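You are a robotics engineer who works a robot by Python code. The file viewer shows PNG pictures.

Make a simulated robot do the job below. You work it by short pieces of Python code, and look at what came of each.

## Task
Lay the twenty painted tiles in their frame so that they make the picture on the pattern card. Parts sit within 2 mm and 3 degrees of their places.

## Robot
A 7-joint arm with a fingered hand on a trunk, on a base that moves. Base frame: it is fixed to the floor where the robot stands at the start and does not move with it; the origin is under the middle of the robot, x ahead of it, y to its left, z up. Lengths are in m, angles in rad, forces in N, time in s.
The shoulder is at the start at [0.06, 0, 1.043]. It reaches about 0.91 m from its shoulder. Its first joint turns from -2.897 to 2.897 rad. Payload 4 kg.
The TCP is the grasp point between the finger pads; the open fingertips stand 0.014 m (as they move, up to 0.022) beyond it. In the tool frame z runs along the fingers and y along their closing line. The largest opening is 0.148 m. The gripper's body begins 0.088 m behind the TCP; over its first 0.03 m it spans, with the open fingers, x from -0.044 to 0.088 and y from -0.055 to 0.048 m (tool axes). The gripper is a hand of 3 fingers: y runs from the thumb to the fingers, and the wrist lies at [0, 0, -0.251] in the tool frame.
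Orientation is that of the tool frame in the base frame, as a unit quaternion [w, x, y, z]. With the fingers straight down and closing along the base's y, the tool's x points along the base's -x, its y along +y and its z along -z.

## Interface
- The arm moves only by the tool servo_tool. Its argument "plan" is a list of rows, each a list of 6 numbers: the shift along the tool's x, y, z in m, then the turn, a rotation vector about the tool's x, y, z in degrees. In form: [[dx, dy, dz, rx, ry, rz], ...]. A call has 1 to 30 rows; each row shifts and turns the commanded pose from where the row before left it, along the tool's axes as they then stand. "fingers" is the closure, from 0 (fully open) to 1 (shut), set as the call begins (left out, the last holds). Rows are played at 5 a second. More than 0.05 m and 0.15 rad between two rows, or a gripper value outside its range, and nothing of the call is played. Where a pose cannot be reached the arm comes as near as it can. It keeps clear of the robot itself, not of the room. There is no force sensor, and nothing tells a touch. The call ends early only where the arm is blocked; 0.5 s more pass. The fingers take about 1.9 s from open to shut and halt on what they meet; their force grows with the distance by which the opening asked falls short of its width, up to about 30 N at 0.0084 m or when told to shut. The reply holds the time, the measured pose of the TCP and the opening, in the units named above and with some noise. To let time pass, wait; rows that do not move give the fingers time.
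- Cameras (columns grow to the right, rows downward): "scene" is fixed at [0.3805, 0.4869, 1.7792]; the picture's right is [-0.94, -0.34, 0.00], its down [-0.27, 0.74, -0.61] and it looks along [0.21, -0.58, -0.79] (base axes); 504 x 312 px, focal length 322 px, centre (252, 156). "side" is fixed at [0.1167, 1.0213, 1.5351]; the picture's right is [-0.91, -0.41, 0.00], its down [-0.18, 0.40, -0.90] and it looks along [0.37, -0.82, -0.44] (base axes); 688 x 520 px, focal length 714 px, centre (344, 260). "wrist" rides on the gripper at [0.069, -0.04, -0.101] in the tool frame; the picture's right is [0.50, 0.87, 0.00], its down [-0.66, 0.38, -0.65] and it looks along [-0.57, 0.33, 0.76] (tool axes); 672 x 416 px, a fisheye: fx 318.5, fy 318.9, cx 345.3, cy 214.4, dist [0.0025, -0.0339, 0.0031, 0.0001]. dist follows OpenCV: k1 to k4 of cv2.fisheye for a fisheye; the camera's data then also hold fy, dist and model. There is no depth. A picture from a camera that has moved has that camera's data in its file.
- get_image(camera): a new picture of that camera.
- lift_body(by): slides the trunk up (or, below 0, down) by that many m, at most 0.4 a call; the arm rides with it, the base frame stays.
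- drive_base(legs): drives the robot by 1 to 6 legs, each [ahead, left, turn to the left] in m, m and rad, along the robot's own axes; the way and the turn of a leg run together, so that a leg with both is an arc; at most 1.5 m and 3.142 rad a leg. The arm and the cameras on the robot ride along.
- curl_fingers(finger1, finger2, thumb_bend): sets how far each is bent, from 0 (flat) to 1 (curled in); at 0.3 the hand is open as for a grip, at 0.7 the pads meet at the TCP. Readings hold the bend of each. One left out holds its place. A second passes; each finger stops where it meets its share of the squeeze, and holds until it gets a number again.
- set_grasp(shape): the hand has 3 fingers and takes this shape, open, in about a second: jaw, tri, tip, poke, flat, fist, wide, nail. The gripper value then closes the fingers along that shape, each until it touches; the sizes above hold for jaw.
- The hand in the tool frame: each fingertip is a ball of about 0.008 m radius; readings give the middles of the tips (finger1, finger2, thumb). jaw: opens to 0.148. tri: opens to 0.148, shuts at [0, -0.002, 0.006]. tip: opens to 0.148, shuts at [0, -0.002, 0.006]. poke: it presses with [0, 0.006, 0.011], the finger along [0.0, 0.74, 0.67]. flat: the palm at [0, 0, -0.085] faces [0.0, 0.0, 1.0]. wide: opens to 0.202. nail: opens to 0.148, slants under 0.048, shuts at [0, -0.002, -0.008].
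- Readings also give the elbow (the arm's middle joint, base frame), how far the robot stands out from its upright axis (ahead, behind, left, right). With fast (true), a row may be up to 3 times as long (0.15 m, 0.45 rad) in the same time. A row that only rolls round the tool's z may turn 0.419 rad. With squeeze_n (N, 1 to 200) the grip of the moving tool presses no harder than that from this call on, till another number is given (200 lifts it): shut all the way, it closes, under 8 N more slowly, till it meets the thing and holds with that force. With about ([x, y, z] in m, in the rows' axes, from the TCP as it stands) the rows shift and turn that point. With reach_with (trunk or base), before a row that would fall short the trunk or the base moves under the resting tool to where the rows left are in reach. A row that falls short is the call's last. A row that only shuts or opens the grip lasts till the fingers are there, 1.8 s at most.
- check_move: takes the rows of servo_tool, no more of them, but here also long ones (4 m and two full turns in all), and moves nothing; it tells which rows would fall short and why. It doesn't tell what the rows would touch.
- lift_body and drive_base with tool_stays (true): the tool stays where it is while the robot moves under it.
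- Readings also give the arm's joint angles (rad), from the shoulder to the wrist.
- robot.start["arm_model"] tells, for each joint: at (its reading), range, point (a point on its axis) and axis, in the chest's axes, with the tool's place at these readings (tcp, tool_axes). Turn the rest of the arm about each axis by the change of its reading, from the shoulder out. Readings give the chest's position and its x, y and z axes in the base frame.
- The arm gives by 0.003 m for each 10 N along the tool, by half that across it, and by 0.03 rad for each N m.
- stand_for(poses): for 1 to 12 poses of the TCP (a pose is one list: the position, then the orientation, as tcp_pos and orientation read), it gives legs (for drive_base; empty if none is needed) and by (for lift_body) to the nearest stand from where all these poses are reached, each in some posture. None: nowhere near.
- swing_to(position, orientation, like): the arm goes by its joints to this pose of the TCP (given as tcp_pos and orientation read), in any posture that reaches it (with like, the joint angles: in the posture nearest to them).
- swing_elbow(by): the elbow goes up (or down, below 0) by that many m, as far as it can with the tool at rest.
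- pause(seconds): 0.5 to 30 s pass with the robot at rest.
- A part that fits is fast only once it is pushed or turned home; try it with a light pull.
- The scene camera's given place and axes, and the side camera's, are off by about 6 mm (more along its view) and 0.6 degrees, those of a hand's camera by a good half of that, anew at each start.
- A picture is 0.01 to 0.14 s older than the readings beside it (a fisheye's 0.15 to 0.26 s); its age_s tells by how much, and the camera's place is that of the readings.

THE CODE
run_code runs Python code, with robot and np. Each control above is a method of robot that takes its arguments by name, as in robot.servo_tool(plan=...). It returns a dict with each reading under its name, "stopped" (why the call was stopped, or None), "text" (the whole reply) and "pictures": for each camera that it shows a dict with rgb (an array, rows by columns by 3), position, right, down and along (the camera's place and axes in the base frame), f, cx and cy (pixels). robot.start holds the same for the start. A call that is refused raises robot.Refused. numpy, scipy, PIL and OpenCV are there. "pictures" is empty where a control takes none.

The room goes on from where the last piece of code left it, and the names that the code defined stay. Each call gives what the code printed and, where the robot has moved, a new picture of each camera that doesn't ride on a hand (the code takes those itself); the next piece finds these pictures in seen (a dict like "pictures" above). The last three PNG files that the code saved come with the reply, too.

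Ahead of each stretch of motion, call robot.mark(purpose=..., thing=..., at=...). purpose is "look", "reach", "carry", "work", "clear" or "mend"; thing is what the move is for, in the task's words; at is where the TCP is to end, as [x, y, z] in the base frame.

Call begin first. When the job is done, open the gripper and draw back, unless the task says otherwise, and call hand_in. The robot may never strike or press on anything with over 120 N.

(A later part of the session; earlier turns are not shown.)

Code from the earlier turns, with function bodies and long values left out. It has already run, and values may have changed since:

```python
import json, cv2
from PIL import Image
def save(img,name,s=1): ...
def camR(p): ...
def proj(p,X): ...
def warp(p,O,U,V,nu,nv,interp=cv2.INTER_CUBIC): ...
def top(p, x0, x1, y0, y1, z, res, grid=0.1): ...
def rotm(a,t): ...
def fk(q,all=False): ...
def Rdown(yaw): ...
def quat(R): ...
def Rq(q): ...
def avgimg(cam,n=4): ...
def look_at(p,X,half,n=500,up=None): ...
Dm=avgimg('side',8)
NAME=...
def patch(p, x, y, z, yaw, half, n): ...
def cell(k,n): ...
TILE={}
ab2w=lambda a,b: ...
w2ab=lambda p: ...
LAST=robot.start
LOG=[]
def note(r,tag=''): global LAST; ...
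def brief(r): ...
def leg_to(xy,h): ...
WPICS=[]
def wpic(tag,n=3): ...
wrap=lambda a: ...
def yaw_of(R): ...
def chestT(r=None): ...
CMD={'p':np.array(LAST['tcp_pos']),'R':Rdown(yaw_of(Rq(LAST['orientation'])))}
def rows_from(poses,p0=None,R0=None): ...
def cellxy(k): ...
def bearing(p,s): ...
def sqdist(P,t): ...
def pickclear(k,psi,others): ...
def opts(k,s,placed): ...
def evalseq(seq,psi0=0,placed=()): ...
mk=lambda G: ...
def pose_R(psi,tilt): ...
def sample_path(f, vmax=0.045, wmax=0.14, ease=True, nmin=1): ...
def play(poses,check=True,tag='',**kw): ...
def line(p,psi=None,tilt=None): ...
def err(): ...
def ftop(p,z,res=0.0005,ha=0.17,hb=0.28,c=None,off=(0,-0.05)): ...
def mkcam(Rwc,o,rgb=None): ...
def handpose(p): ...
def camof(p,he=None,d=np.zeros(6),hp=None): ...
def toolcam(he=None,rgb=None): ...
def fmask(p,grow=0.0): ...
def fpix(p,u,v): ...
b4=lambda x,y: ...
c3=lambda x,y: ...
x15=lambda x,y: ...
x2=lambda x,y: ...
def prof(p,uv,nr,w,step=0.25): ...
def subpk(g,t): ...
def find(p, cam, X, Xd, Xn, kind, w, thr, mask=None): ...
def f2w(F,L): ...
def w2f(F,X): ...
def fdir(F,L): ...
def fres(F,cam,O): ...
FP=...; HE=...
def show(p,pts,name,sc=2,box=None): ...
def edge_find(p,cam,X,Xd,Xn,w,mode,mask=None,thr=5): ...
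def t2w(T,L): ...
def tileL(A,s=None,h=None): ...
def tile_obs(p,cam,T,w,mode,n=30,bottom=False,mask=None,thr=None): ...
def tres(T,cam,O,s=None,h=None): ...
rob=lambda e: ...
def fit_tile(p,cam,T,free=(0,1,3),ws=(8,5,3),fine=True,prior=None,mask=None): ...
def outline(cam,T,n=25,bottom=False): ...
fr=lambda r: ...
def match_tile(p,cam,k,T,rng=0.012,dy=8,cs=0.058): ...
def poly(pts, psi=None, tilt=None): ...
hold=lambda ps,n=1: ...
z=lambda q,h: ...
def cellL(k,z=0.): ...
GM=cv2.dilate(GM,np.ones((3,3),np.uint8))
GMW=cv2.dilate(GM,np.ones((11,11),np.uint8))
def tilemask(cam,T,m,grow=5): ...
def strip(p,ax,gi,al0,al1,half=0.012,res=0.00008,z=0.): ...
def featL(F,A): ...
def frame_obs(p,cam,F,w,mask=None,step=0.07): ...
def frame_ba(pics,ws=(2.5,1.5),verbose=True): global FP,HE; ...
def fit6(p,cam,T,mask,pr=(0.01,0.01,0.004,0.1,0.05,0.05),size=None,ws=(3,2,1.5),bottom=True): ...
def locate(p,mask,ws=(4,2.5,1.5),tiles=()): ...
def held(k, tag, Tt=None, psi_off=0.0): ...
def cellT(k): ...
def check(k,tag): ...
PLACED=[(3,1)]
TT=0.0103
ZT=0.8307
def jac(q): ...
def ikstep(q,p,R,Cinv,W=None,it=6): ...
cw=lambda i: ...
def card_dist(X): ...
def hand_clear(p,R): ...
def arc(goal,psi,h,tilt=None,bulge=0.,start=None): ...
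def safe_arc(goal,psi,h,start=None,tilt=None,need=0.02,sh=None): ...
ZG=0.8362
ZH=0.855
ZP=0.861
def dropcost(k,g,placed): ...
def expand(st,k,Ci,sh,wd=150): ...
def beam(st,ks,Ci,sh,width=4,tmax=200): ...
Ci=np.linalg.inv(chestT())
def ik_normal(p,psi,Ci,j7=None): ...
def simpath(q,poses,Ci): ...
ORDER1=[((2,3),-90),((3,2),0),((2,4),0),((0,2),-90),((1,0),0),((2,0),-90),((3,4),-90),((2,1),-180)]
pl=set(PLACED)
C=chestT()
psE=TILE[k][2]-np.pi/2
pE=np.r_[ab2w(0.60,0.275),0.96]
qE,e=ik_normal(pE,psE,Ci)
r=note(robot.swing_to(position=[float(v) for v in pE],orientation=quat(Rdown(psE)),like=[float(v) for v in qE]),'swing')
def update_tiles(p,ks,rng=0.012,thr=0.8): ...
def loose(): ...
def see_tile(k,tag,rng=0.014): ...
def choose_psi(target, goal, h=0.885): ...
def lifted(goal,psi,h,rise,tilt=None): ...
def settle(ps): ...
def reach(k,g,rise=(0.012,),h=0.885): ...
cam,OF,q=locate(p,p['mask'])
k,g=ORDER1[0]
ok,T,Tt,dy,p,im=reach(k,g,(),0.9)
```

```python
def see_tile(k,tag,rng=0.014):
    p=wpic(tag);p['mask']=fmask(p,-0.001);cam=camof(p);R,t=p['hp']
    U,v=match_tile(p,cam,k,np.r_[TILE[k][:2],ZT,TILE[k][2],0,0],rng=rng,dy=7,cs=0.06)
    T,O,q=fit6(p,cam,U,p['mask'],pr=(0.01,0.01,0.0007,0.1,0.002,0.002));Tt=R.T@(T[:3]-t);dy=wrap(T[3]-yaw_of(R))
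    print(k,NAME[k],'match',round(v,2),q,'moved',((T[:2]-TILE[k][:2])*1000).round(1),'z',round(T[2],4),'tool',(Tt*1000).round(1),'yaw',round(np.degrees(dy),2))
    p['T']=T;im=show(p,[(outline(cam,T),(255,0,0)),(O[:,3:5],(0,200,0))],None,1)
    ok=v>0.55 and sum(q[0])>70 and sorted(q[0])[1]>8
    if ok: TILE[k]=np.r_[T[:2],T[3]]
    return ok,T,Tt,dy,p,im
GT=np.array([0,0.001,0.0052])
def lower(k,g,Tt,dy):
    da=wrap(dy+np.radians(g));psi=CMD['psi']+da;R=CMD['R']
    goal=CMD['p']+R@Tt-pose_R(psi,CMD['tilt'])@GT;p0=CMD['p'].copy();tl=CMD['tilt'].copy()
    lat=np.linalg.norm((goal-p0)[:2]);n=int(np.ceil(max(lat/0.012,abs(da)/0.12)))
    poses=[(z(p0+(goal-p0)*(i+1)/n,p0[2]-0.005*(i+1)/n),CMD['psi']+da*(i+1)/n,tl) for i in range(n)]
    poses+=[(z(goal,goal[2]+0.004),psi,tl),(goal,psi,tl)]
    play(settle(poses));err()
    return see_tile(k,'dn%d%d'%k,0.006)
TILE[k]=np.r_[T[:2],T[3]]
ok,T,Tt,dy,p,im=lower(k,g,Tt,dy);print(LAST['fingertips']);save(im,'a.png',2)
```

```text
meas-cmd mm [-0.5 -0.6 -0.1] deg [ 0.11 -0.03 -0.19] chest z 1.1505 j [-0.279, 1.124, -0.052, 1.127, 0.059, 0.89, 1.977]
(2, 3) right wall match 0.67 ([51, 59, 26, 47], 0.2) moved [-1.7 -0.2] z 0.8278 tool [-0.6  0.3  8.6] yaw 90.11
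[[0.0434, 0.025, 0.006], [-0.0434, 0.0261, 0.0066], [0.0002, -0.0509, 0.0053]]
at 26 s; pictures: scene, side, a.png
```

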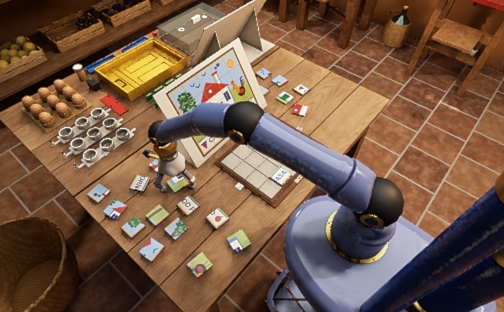

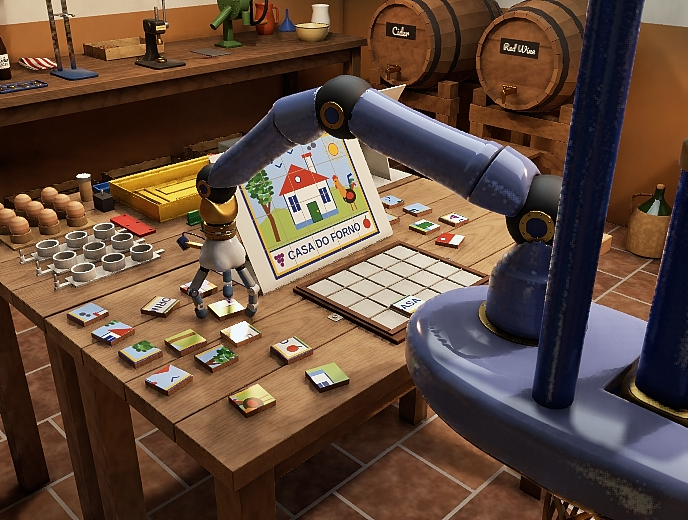

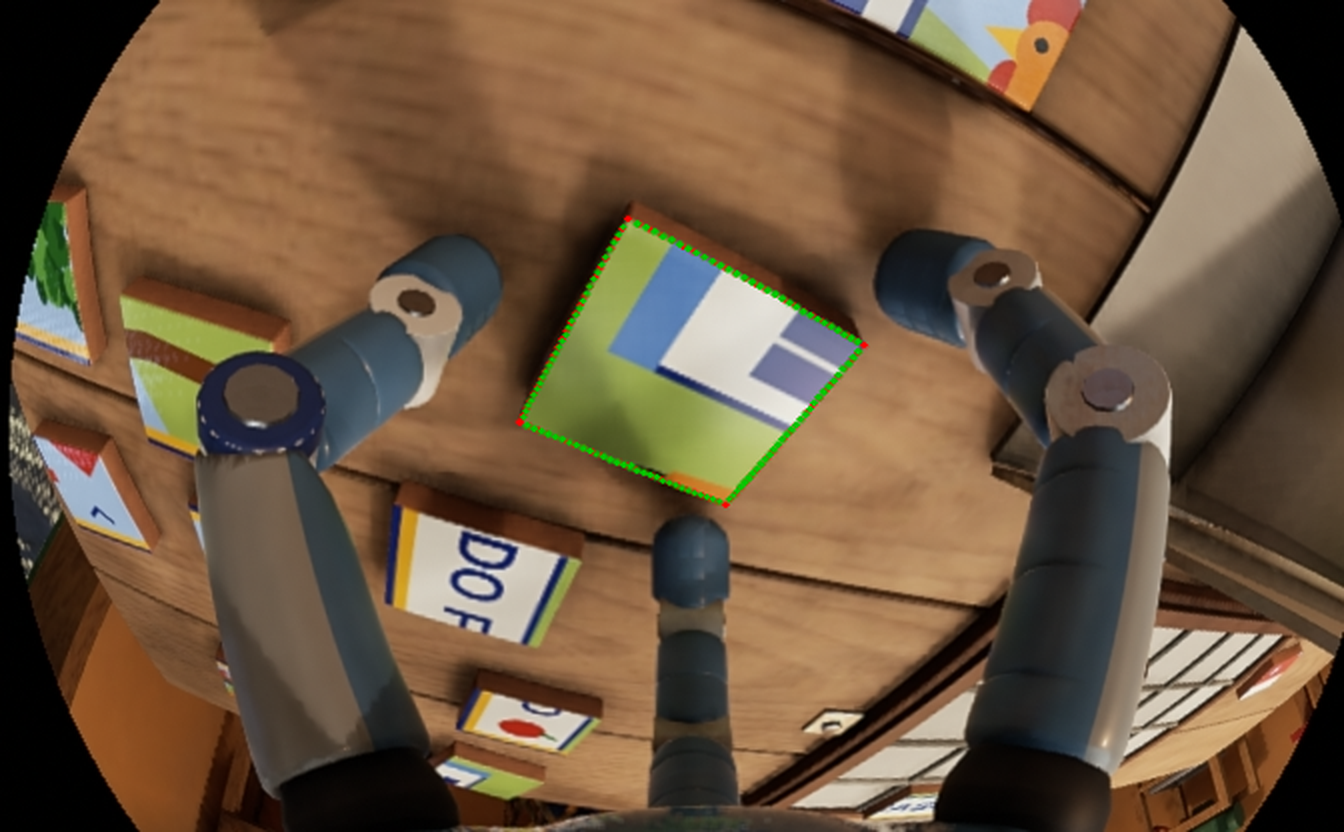

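```python
print([(x[1]['time_s'],x[1]['tcp_pos'][2]) for x in LOG])
print([(p['tag'],p['age_s'],(p.get('d',np.zeros(6))[:3]*1000).round(1).tolist()) for p in WPICS])
p2=avgimg('wrist',2);print(p2['age_s'],p2['position'],WPICS[-1]['position'])
g1=cv2.cvtColor(p2['rgb'],cv2.COLOR_RGB2GRAY)[80:270,240:450].astype(np.float32);g0=cv2.cvtColor(WPICS[-1]['rgb'],cv2.COLOR_RGB2GRAY)[80:270,240:450].astype(np.float32)
print(cv2.phaseCorrelate(g0,g1))
```

```text
[(2.2, 1.0744), (4.0, 1.074), (5.8, 0.9607), (8.0, 0.8866), (9.2, 0.8502), (10.4, 0.8344), (11.5, 0.8371), (15.2, 0.8569), (15.8, 0.8505), (16.2, 0.8505), (18.3, 0.8746), (19.3, 0.9463), (22.5, 0.9603), (24.9, 0.8552), (25.8, 0.8368)]
[('start', 0.194, [0.0, -0.5, 0.1]), ('stand1', 0.173, [1.0, 0.3, 0.1]), ('mid', 0.182, [-1.1, 0.6, 0.5]), ('hover', 0.192, [-0.2, -0.7, -0.2]), ('pre31', 0.164, [0.4, 0.4, 0.3]), ('down31', 0.187, [0.3, 0.1, -0.0]), ('grip31', 0.175, [-0.2, -0.3, -0.5]), ('over31', 0.193, [0.2, 0.6, 0.2]), ('low31', 0.179, [0.3, -0.4, 1.2]), ('chk31', 0.191, [-0.7, -0.2, -1.7]), ('swung', 0.177, [-0.1, 0.0, 1.6]), ('hov23', 0.189, [0.0, 0.0, 0.0]), ('dn23', 0.193, [0.0, 0.0, 0.0])]
0.193 [ 0.91   -0.005   0.9373] [ 0.91   -0.005   0.9373]
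((0.004094858993440198, -0.007636832340281785), 0.9955454167944414)
at 26 s; pictures: none, as the robot has not moved
```

```python
def settle(ps,n=2): return ps+[ps[-1]]*n
def neighbours(k): return [o for o in PLACED if o!=k]
def frame_mask(cam,m,skip=None):
    for o in PLACED:
        if o!=skip: m=tilemask(cam,cellT(o),m,7)
    return m
def placed_refs(p,cam,base,k):
    out=[]
    for o in PLACED:
        if o==k: continue
        T=SEAT.get(o,cellT(o))
        if np.linalg.norm(T[:3]-cam['position'])<0.23: out.append((T,base))
    return out
SEAT={}
def held(k,g,tag,Tt=None):
    p=wpic(tag);p['mask']=GM;cam=camof(p);R,t=p['hp']
    T=np.r_[t+R@(np.array([0,0.003,0.0056]) if Tt is None else Tt),yaw_of(R)-np.radians(g),0,0]
    U,v=match_tile(p,cam,k,T,rng=0.006,dy=4,cs=0.06);base=tilemask(cam,U,GMW,9);p['fmask']=frame_mask(cam,base)
    cam,OF,qf=locate(p,p['fmask'],tiles=placed_refs(p,cam,base,k));U[:3]+=p['d'][:3]
    T,O,q=fit6(p,cam,U,GM,pr=(0.01,0.01,0.001,0.1,0.02,0.02));off=w2f(FP,T[:3])-cellL(k);Tt=R.T@(T[:3]-t-p['d'][:3]);dy=wrap(T[3]-FP['th'])
    print(k,'frame',qf,'tile',round(v,2),q,'\n   off mm',(off*1000).round(2),'yaw',round(np.degrees(dy),2),'tilt',np.degrees(T[4:]).round(1),'tool',(Tt*1000).round(1),'hand z',round(t[2]+p['d'][2],4),'tips',LAST['fingertips'])
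    p['T']=T;im=show(p,[(outline(cam,T),(255,0,0)),(O[:,3:5],(0,200,0)),(OF[:,5:7],(0,120,255))],None,1)
    return dict(T=T,off=off,dy=dy,Tt=Tt,hz=t[2]+p['d'][2],im=im,p=p,ok=v>0.5 and sum(q[0])>60 and sorted(q[0])[1]>8)
def carry(k,g,dz=0.,h=0.885,tilt=None):
    robot.mark(purpose='carry',thing=NAME[k]+' tile',at=[float(v) for v in f2w(FP,cellL(k,0.02))])
    tgt=FP['th']+np.radians(g);goal=z(f2w(FP,cellL(k))-Rdown(tgt)@[0,0.003,0],ZP);psi=choose_psi(tgt,goal,h)
    sv=CMD['p'].copy();CMD['p']=sv+[0,0,dz]
    c=(CMD['p'].copy(),CMD['psi'],CMD['tilt'].copy());poses=[c,c]+([c] if dz else [])+lifted(goal,psi,h,(0.008,),tilt);CMD['p']=sv
    play(settle(poses,2),fingers=1.0,squeeze_n=9);err()
    return held(k,g,'ov%d%d'%k)
H=carry(k,g);save(H['im'],'a.png',2)
```

```text
meas-cmd mm [-0.5 -1.3  0.5] deg [-0.13  0.19  0.02] chest z 1.1509 j [0.85, 0.756, 0.382, 1.943, -0.529, 0.541, -0.093]
(2, 3) frame (191, 0.07, [-0.3, 0.7, -0.2, -2.0, -2.0, -0.8]) tile 0.07 ([0, 3, 2, 2], 0.07) 
   off mm [ 5.19 -5.33 25.07] yaw -6.47 tilt [-1.1  0.4] tool [-4.4  8.5  4.9] hand z 0.8606 tips [[0.0092, 0.0063, 0.0055], [-0.0096, 0.0057, 0.0069], [0.0005, -0.0119, 0.0063]]
at 32 s; pictures: scene, side, a.png
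```

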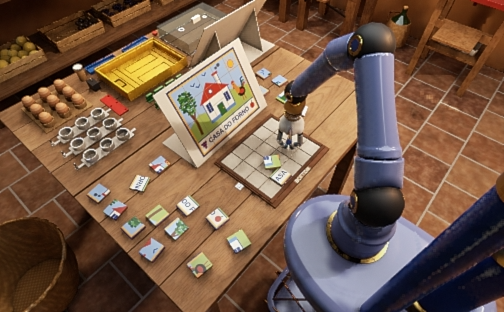

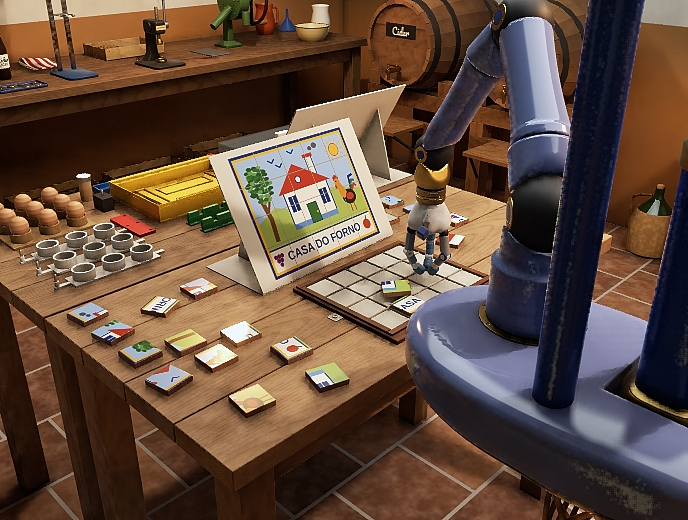

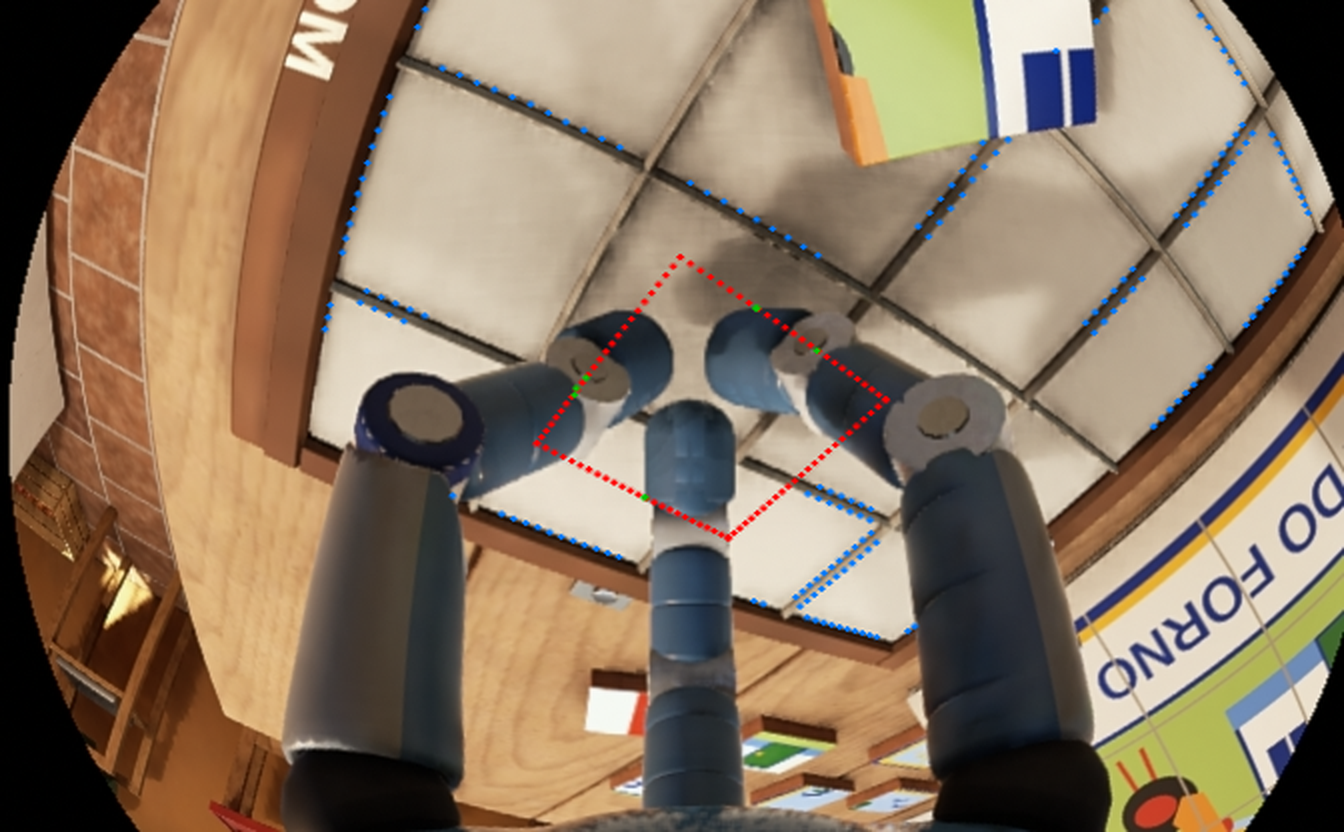

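```python
S2=avgimg('scene',4);D2=avgimg('side',4)
p=WPICS[-1];cam=camof(p,HE,p['d'])
a=ftop(S2,0.8445,0.0006,0.17,0.2,off=(0,0));b=ftop(D2,0.8445,0.0006,0.17,0.2,off=(0,0));c=ftop(cam,0.8445,0.0006,0.17,0.2,off=(0,0))
d=np.array(Image.fromarray(D2['rgb'][250:335,350:450]).resize((a.shape[1],a.shape[0]),Image.LANCZOS))
save(np.vstack([np.hstack([a,b]),np.hstack([c,d])]),'a.png')
save(np.clip(128+1.5*(D2['rgb'].astype(float)*Dm['rgb'][:200,:400].mean()/D2['rgb'][:200,:400].mean()-Dm['rgb']),0,255),'b.png',1.5)
print(LAST['text'])
```

```text
time_s: 31.5
tcp_pos: [0.511, -0.281, 0.8615]
orientation: [0.0, 0.821, 0.572, -0.002]
width: 0.0066
shape: jaw
bend: [0.68, 0.68, 0.68]
fingertips: [[0.0092, 0.0063, 0.0055], [-0.0096, 0.0057, 0.0069], [0.0005, -0.0119, 0.0063]]
joint angles: [0.85, 0.756, 0.382, 1.943, -0.529, 0.541, -0.093]
elbow: [0.3455, -0.1783, 1.3716]
joints allow a turn about the tool's z of: [4.363, -3.316]
trunk travel left (down, up): [-0.586, 0.004]
robot x, y, heading: [0.1835, 0.0757, -0.349]
stands out: [0.478, 0.311, 0.324, 0.31]
chest position: [0.1833, 0.0765, 1.1509]
chest axes: [[0.9401, -0.3408, 0.0], [0.3408, 0.9401, 0.0], [0.0, 0.0, 1.0]]
at 32 s; pictures: a.png, b.png
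```

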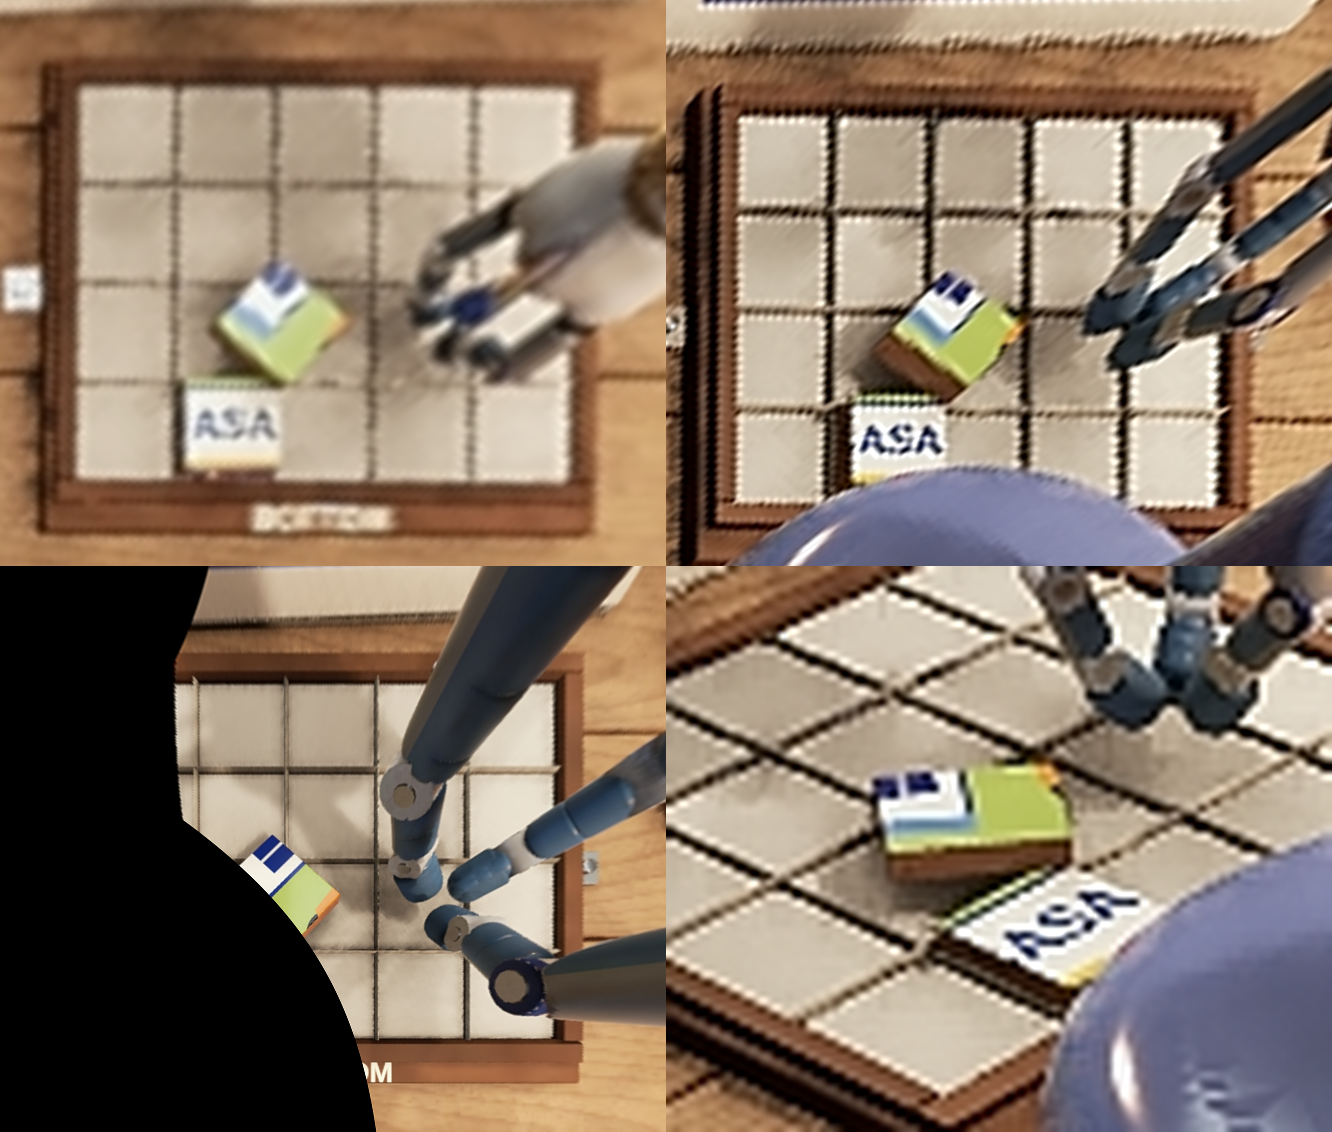

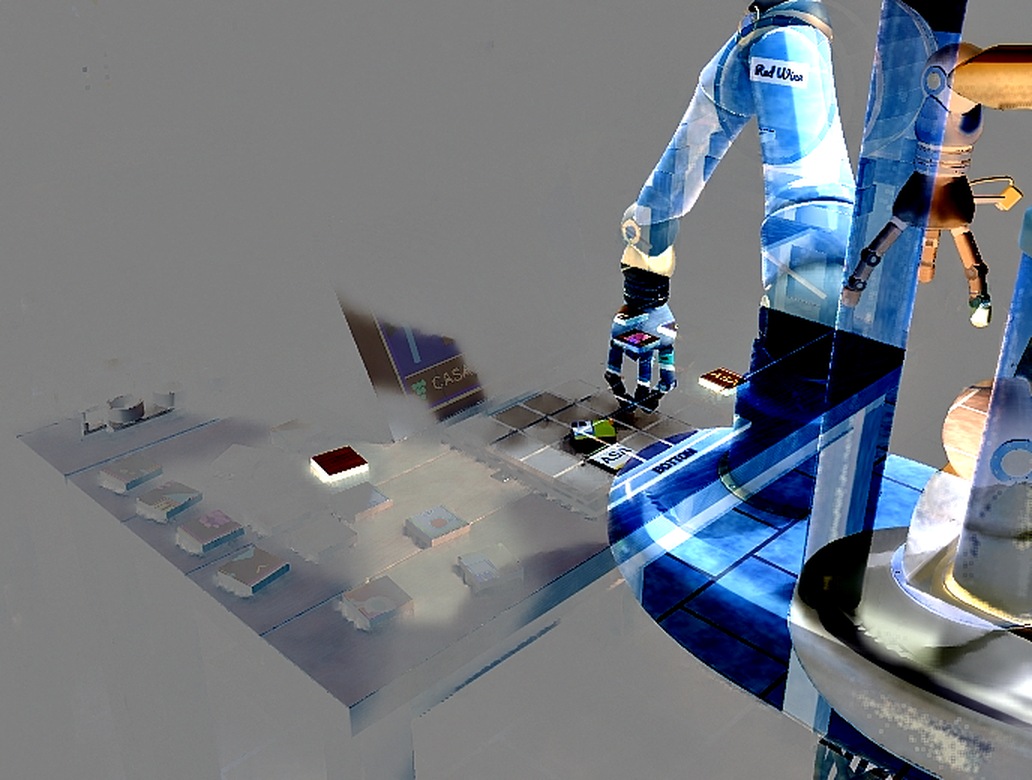

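```python
k=(2,3);g=0
c=f2w(FP,[-0.031,0.0366,0.014]);TILE[k]=np.array([c[0],c[1],FP['th']-np.radians(45)])
goal=z(c,0.870);psi=choose_psi(TILE[k][2],goal)
robot.mark(purpose='mend',thing='right wall tile',at=[float(c[0]),float(c[1]),0.849])
play(settle(lifted(goal,psi,0.882,(0.008,)),3),fingers=fr(0.049));err();print(LAST['fingertips'])
def see_onframe(k,tag,T0,rng=0.01):
    p=wpic(tag);p['mask']=fmask(p,-0.001);cam=camof(p);R,t=p['hp']
    U,v=match_tile(p,cam,k,T0,rng=rng,dy=7,cs=0.06);base=tilemask(cam,U,p['mask'],11);p['fmask']=frame_mask(cam,base,k)
    cam,OF,qf=locate(p,p['fmask'],tiles=placed_refs(p,cam,base,k));U[:3]+=p['d'][:3]
    T,O,q=fit6(p,cam,U,p['mask'],ws=(4,3,2,1.5));Tt=R.T@(T[:3]-t-p['d'][:3]);dy=wrap(T[3]-yaw_of(R));off=w2f(FP,T[:3])-cellL(k)
    print(k,'frame',qf,'tile',round(v,2),q,'\n   off mm',(off*1000).round(2),'yaw',round(np.degrees(wrap(T[3]-FP['th'])),2),'tilt',np.degrees(T[4:]).round(1),'tool',(Tt*1000).round(1),'dy',round(np.degrees(dy),1),'hand z',round(t[2]+p['d'][2],4))
    p['T']=T;im=show(p,[(outline(cam,T),(255,0,0)),(O[:,3:5],(0,200,0)),(OF[:,5:7],(0,120,255))],None,2)
    return T,Tt,dy,off,im
T,Tt,dy,off,im=see_onframe(k,'mend23',np.r_[c,TILE[k][2],0,0]);save(im,'a.png')
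```

```text
meas-cmd mm [1.  0.7 0.5] deg [-0.19  0.12  0.2 ] chest z 1.1506 j [0.796, 0.716, 0.562, 2.093, -0.75, 0.541, -0.461]
[[0.0415, 0.0242, 0.0058], [-0.0418, 0.0251, 0.0059], [-0.0004, -0.0495, 0.0057]]
(2, 3) frame (385, 0.14, [-0.6, -0.5, -0.3, 0.2, -1.7, -1.3]) tile 0.81 ([39, 45, 39, 38], 0.22) 
   off mm [ 0.26 95.18 17.4 ] yaw -43.07 tilt [2.  5.9] tool [-0.7  0.  21.7] dy 1.7 hand z 0.8697
at 34 s; pictures: scene, side, a.png
```

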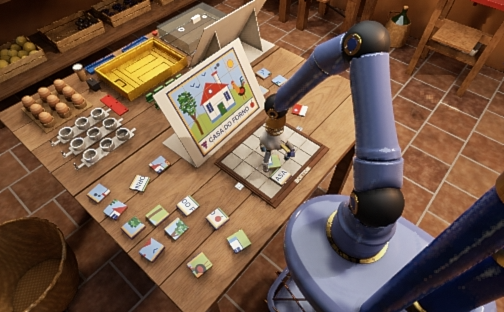

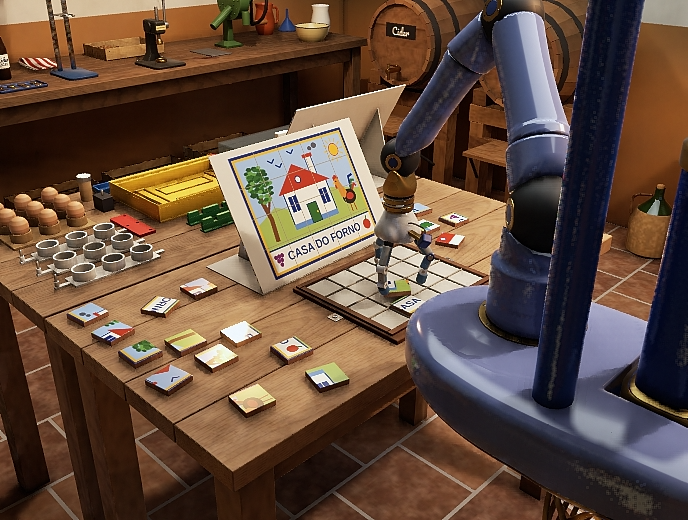

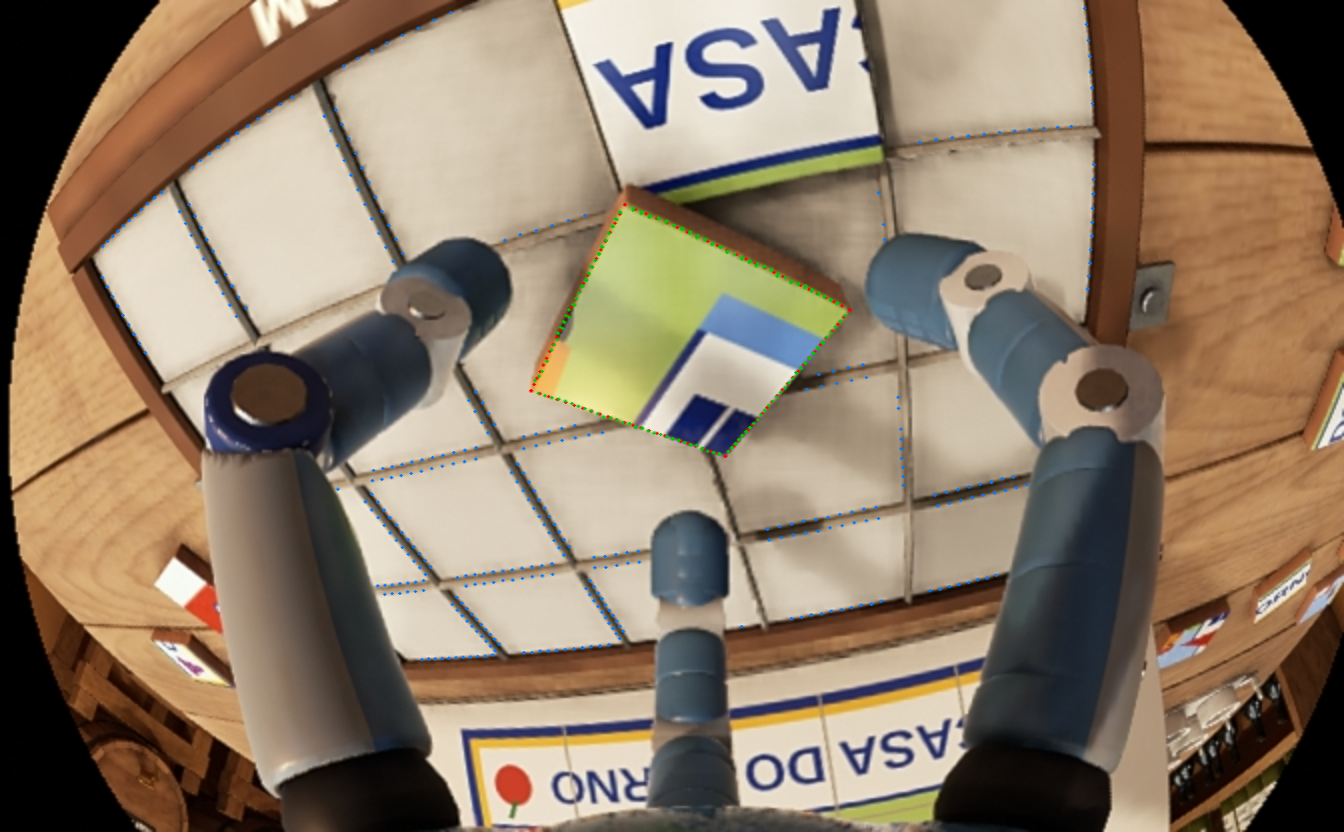

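```python
GT=np.array([0,0.001,0.0043])
tl=np.array([T[4],T[5],0]);psi=CMD['psi']+dy
goal=CMD['p']+CMD['R']@Tt-pose_R(psi,tl)@GT;p0=CMD['p'].copy();nrm=-pose_R(psi,tl)[:,2]
poses=[(goal+nrm*0.014,psi,tl),(goal+nrm*0.004,psi,tl),(goal,psi,tl)]
play(settle(poses,2));err();print(LAST['fingertips'])
T,Tt,dy,off,im=see_onframe(k,'mend23b',T,0.005);save(im,'a.png')
```

```text
meas-cmd mm [ 0.4 -0.   0.2] deg [0.03 0.15 0.01] chest z 1.1506 j [0.754, 0.81, 0.553, 1.984, -0.73, 0.677, -0.506]
[[0.0415, 0.0242, 0.0058], [-0.043, 0.0253, 0.0056], [-0.0004, -0.0495, 0.0057]]
(2, 3) frame (345, 0.14, [-0.1, -1.5, 0.4, -1.6, 0.4, -0.9]) tile 0.83 ([32, 45, 38, 27], 0.25) 
   off mm [ 0.26 95.23 17.26] yaw -43.19 tilt [1.8 5.6] tool [0.1 0.7 4.7] dy -0.1 hand z 0.8526
at 35 s; pictures: scene, side, a.png
```

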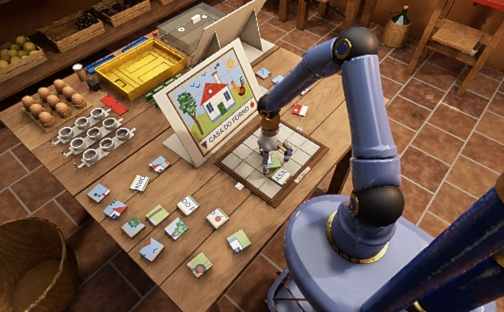

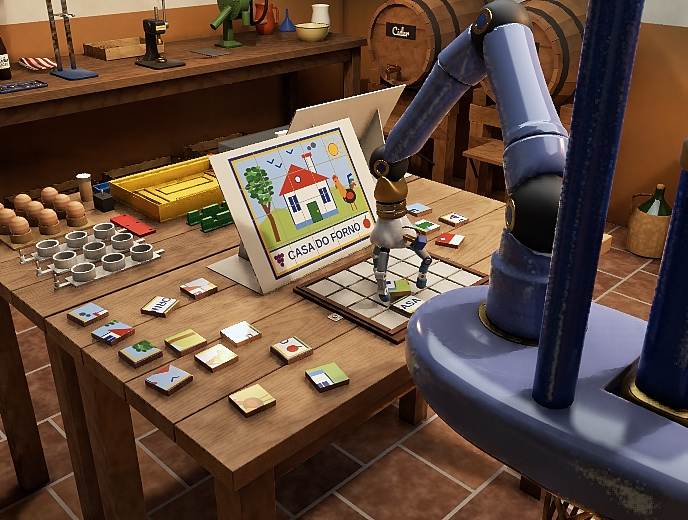

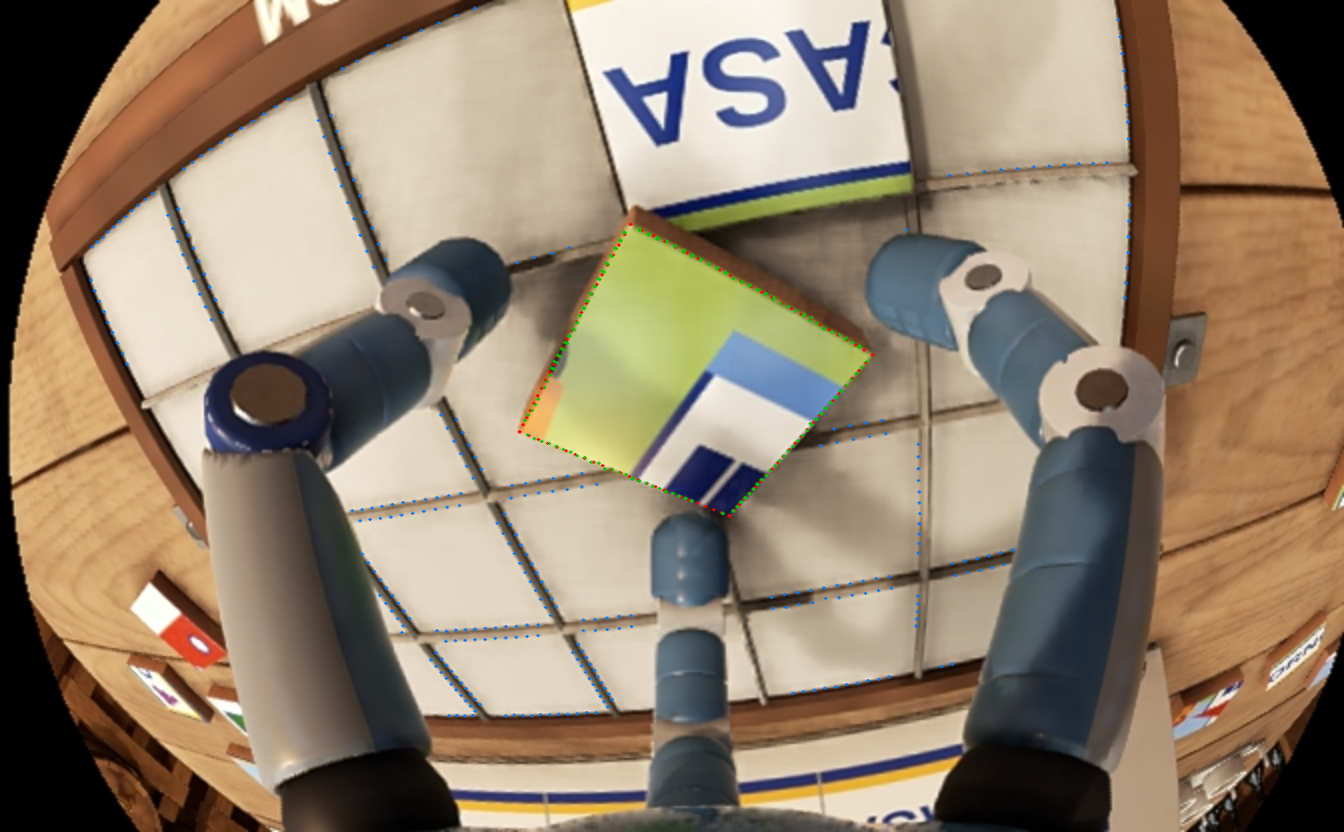

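```python
def inhand(k,g,tag):
    p=wpic(tag);p['mask']=GM;cam=toolcam(rgb=p['rgb']);Fl=np.diag([-1.,1,-1])
    cam=mkcam(Fl@camR(cam).T,Fl@cam['position'],p['rgb'])
    U,v=match_tile(p,cam,k,np.array([0,0.002,-0.005,-np.radians(g),0,0]),rng=0.008,dy=4,cs=0.06)
    T,O,q=fit6(p,cam,U,GM);print('in hand',round(v,2),q,(Fl@T[:3]*1000).round(2),np.degrees([wrap(T[3]+np.radians(g)),T[4],T[5]]).round(2),'t',LAST['time_s'],LAST['fingertips'])
    return T,show(p,[(outline(cam,T),(255,0,0))],None,3,(220,80,480,310))
c=(CMD['p'].copy(),CMD['psi'],CMD['tilt'].copy());print(LAST['time_s'])
play([c,c],fingers=1.0,squeeze_n=6)
Th,i1=inhand(k,g,'g23')
robot.mark(purpose='carry',thing='right wall tile',at=[float(v) for v in f2w(FP,cellL(k,0.02))])
tgt=FP['th'];goal=z(f2w(FP,cellL(k))-Rdown(tgt)@[0,0.002,0],ZP)
play(settle(lifted(goal,tgt,0.872,(0.008,),np.zeros(3)),2));err()
Th,i2=inhand(k,g,'g23b')
H=held(k,g,'ov23');save(np.hstack([i1,i2]),'a.png');save(H['im'],'b.png',2)
```

```text
35.1
in hand 0.84 ([19, 44, 26, 17], 0.22) [-0.76  1.98  4.12] [ 0.27  0.33 -0.31] t 36.9 [[0.0333, 0.0182, 0.0062], [-0.0344, 0.0198, 0.0061], [0.0002, -0.0342, 0.0062]]
  meas-cmd mm [ 0.2 -0.8  0.6] deg [-0.02 -0.11 -0.21] chest z 1.1507 j [1.112, 0.881, 0.73, 1.929, -0.918, 0.705, -1.374]
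in hand 0.93 ([21, 49, 38, 20], 0.19) [-0.25  2.88  3.74] [ 0.48 -0.8  -0.32] t 39.2 [[0.0331, 0.0194, 0.0052], [-0.0352, 0.0203, 0.0067], [-0.0001, -0.032, 0.005]]
(2, 3) frame (306, 0.11, [0.6, -0.3, -0.4, 0.0, -0.7, -1.4]) tile 0.93 ([21, 47, 40, 20], 0.2) 
   off mm [ 2.33  0.59 26.58] yaw 0.16 tilt [-0.8 -0.2] tool [-0.3  2.9  3.8] hand z 0.861 tips [[0.0331, 0.0194, 0.0052], [-0.0352, 0.0203, 0.0067], [-0.0001, -0.032, 0.005]]
at 39 s; pictures: scene, side, a.png, b.png
```

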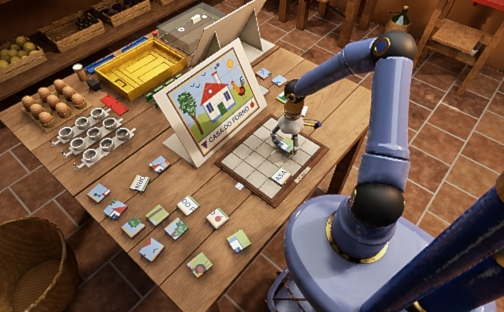

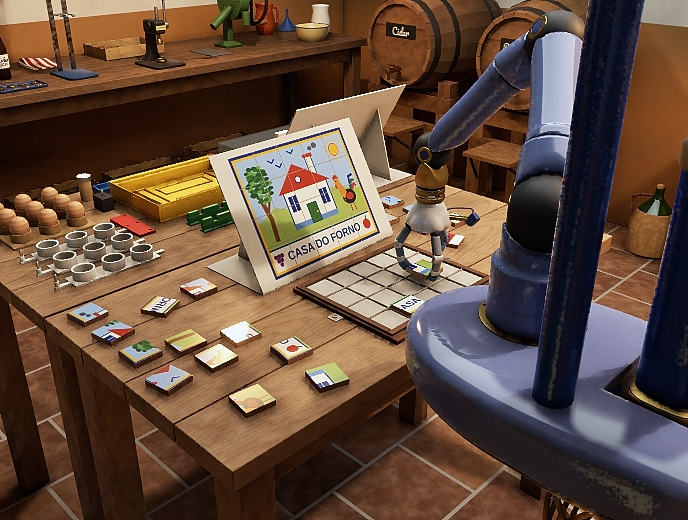

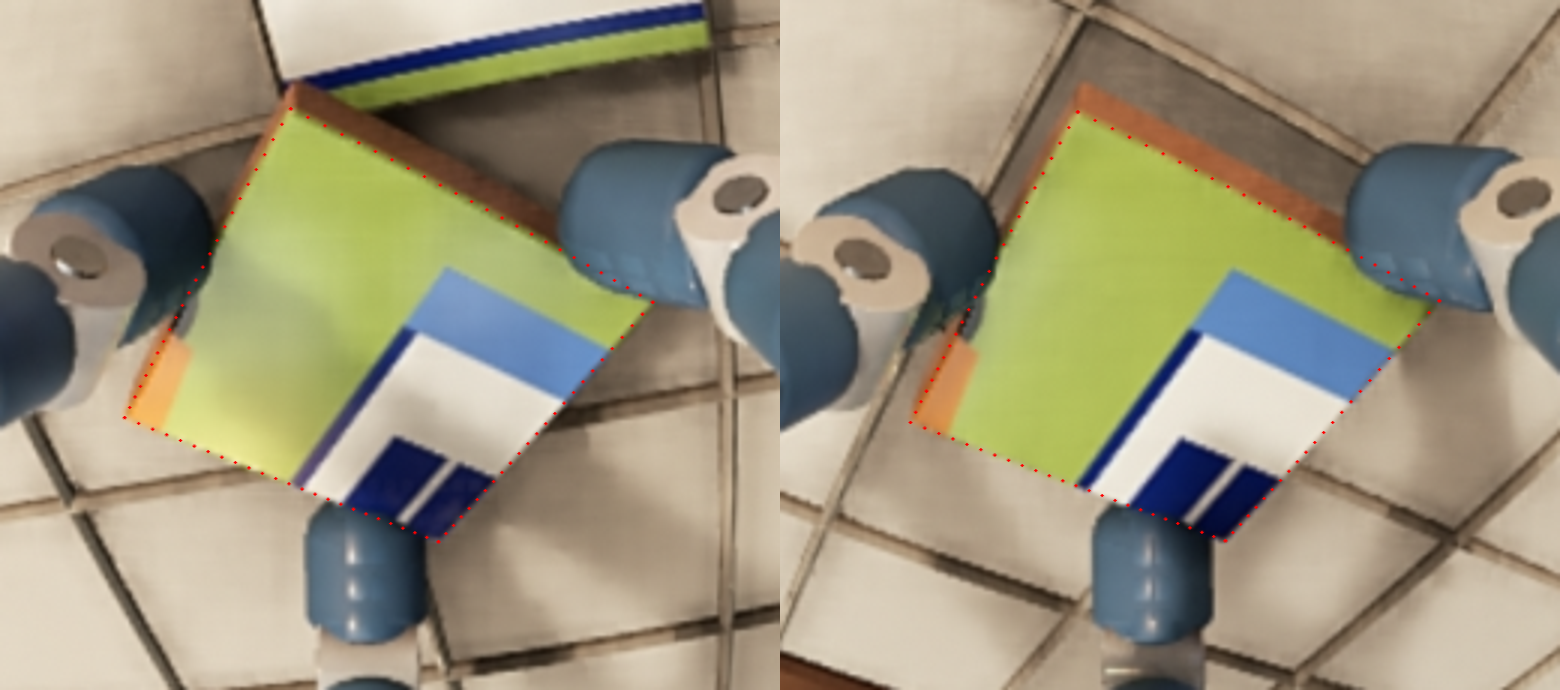

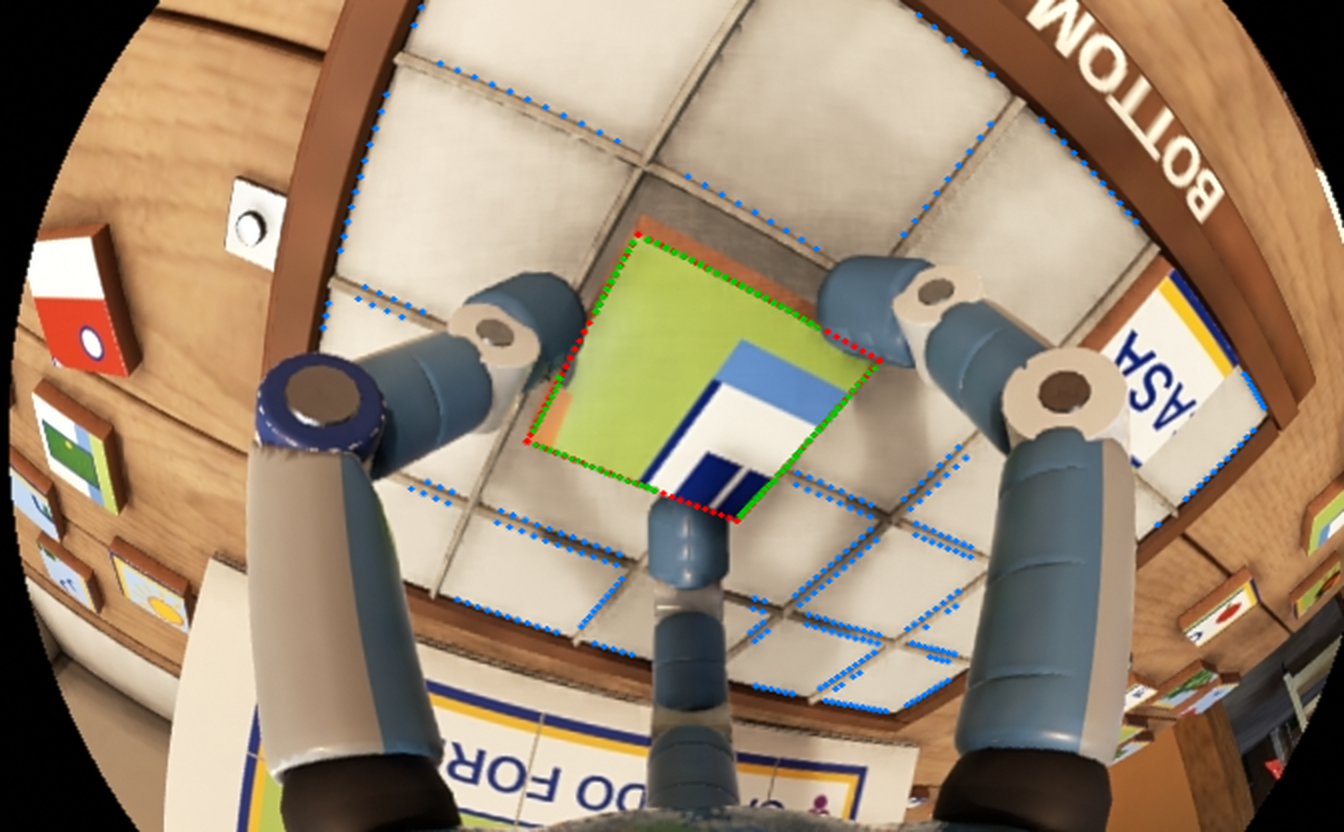

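```python
ZREL={0:0.8492,0.2:0.8520,1:0.8567}
def align(k,g,H,gain=1.0):
    zt=ZREL[dropcost(k,g,set(PLACED))];off=H['off'];p0=CMD['p'].copy();tl=CMD['tilt'].copy()
    da=-H['dy']*gain;psi=CMD['psi']+da
    d=-fdir(FP,[off[0],off[1],0])*gain-(pose_R(psi,tl)-CMD['R'])@H['Tt'];dz=zt-H['hz'];d[2]=0
    poses=[(p0+d+[0,0,dz*0.5],psi,tl),(p0+d+[0,0,dz],psi,tl)] if abs(dz)>0.003 else [(p0+d+[0,0,dz],psi,tl)]
    play(settle(poses,2));err()
    return held(k,g,'al%d%d'%k,H['Tt'])
def release(k):
    robot.mark(purpose='clear',thing=NAME[k]+' tile',at=[float(v) for v in CMD['p']+[0,0,0.012]])
    c=(CMD['p'].copy(),CMD['psi'],CMD['tilt'].copy())
    play([c,c],fingers=fr(0.046))
    if k not in PLACED: PLACED.append(k)
    T,Tt,dy,off,im=see_onframe(k,'rel%d%d'%k,cellT(k),0.006)
    good=np.abs(off[:2]).max()<0.0016 and abs(off[2]-TT)<0.0015 and np.hypot(T[4],T[5])<np.radians(1.6) and abs(wrap(T[3]-FP['th']))<np.radians(1.5)
    print('   t',LAST['time_s'],'SEATED' if good else 'NOT SEATED')
    return good,im
centred=lambda H,tol=0.001:H['ok'] and np.abs(H['off'][:2]).max()<tol and abs(H['dy'])<np.radians(1.0)
H=align(k,g,H)
if centred(H):
    good,im=release(k);save(im,'a.png')
```

```text
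meas-cmd mm [ 0.7 -1.3 -0.6] deg [-0.02 -0.11 -0.05] chest z 1.1507 j [1.1, 0.901, 0.705, 1.929, -0.939, 0.681, -1.36]
(2, 3) frame (310, 0.13, [0.8, 0.1, 0.6, 0.1, 0.3, -0.3]) tile 0.93 ([21, 51, 42, 22], 0.18) 
   off mm [ 0.15 -0.25 14.98] yaw -0.07 tilt [-0.6  0.2] tool [-0.4  3.2  3.5] hand z 0.8491 tips [[0.0324, 0.0199, 0.0056], [-0.0352, 0.0203, 0.0067], [-0.0006, -0.0317, 0.0058]]
(2, 3) frame (319, 0.12, [0.9, 0.0, 0.7, 0.1, 0.1, -0.5]) tile 0.93 ([42, 53, 49, 39], 0.2) 
   off mm [ 0.17  0.16 10.57] yaw -0.15 tilt [-0.5  0.3] tool [-0.3  3.5  8.3] dy 0.1 hand z 0.8494
   t 41.5 SEATED
at 42 s; pictures: scene, side, a.png
```

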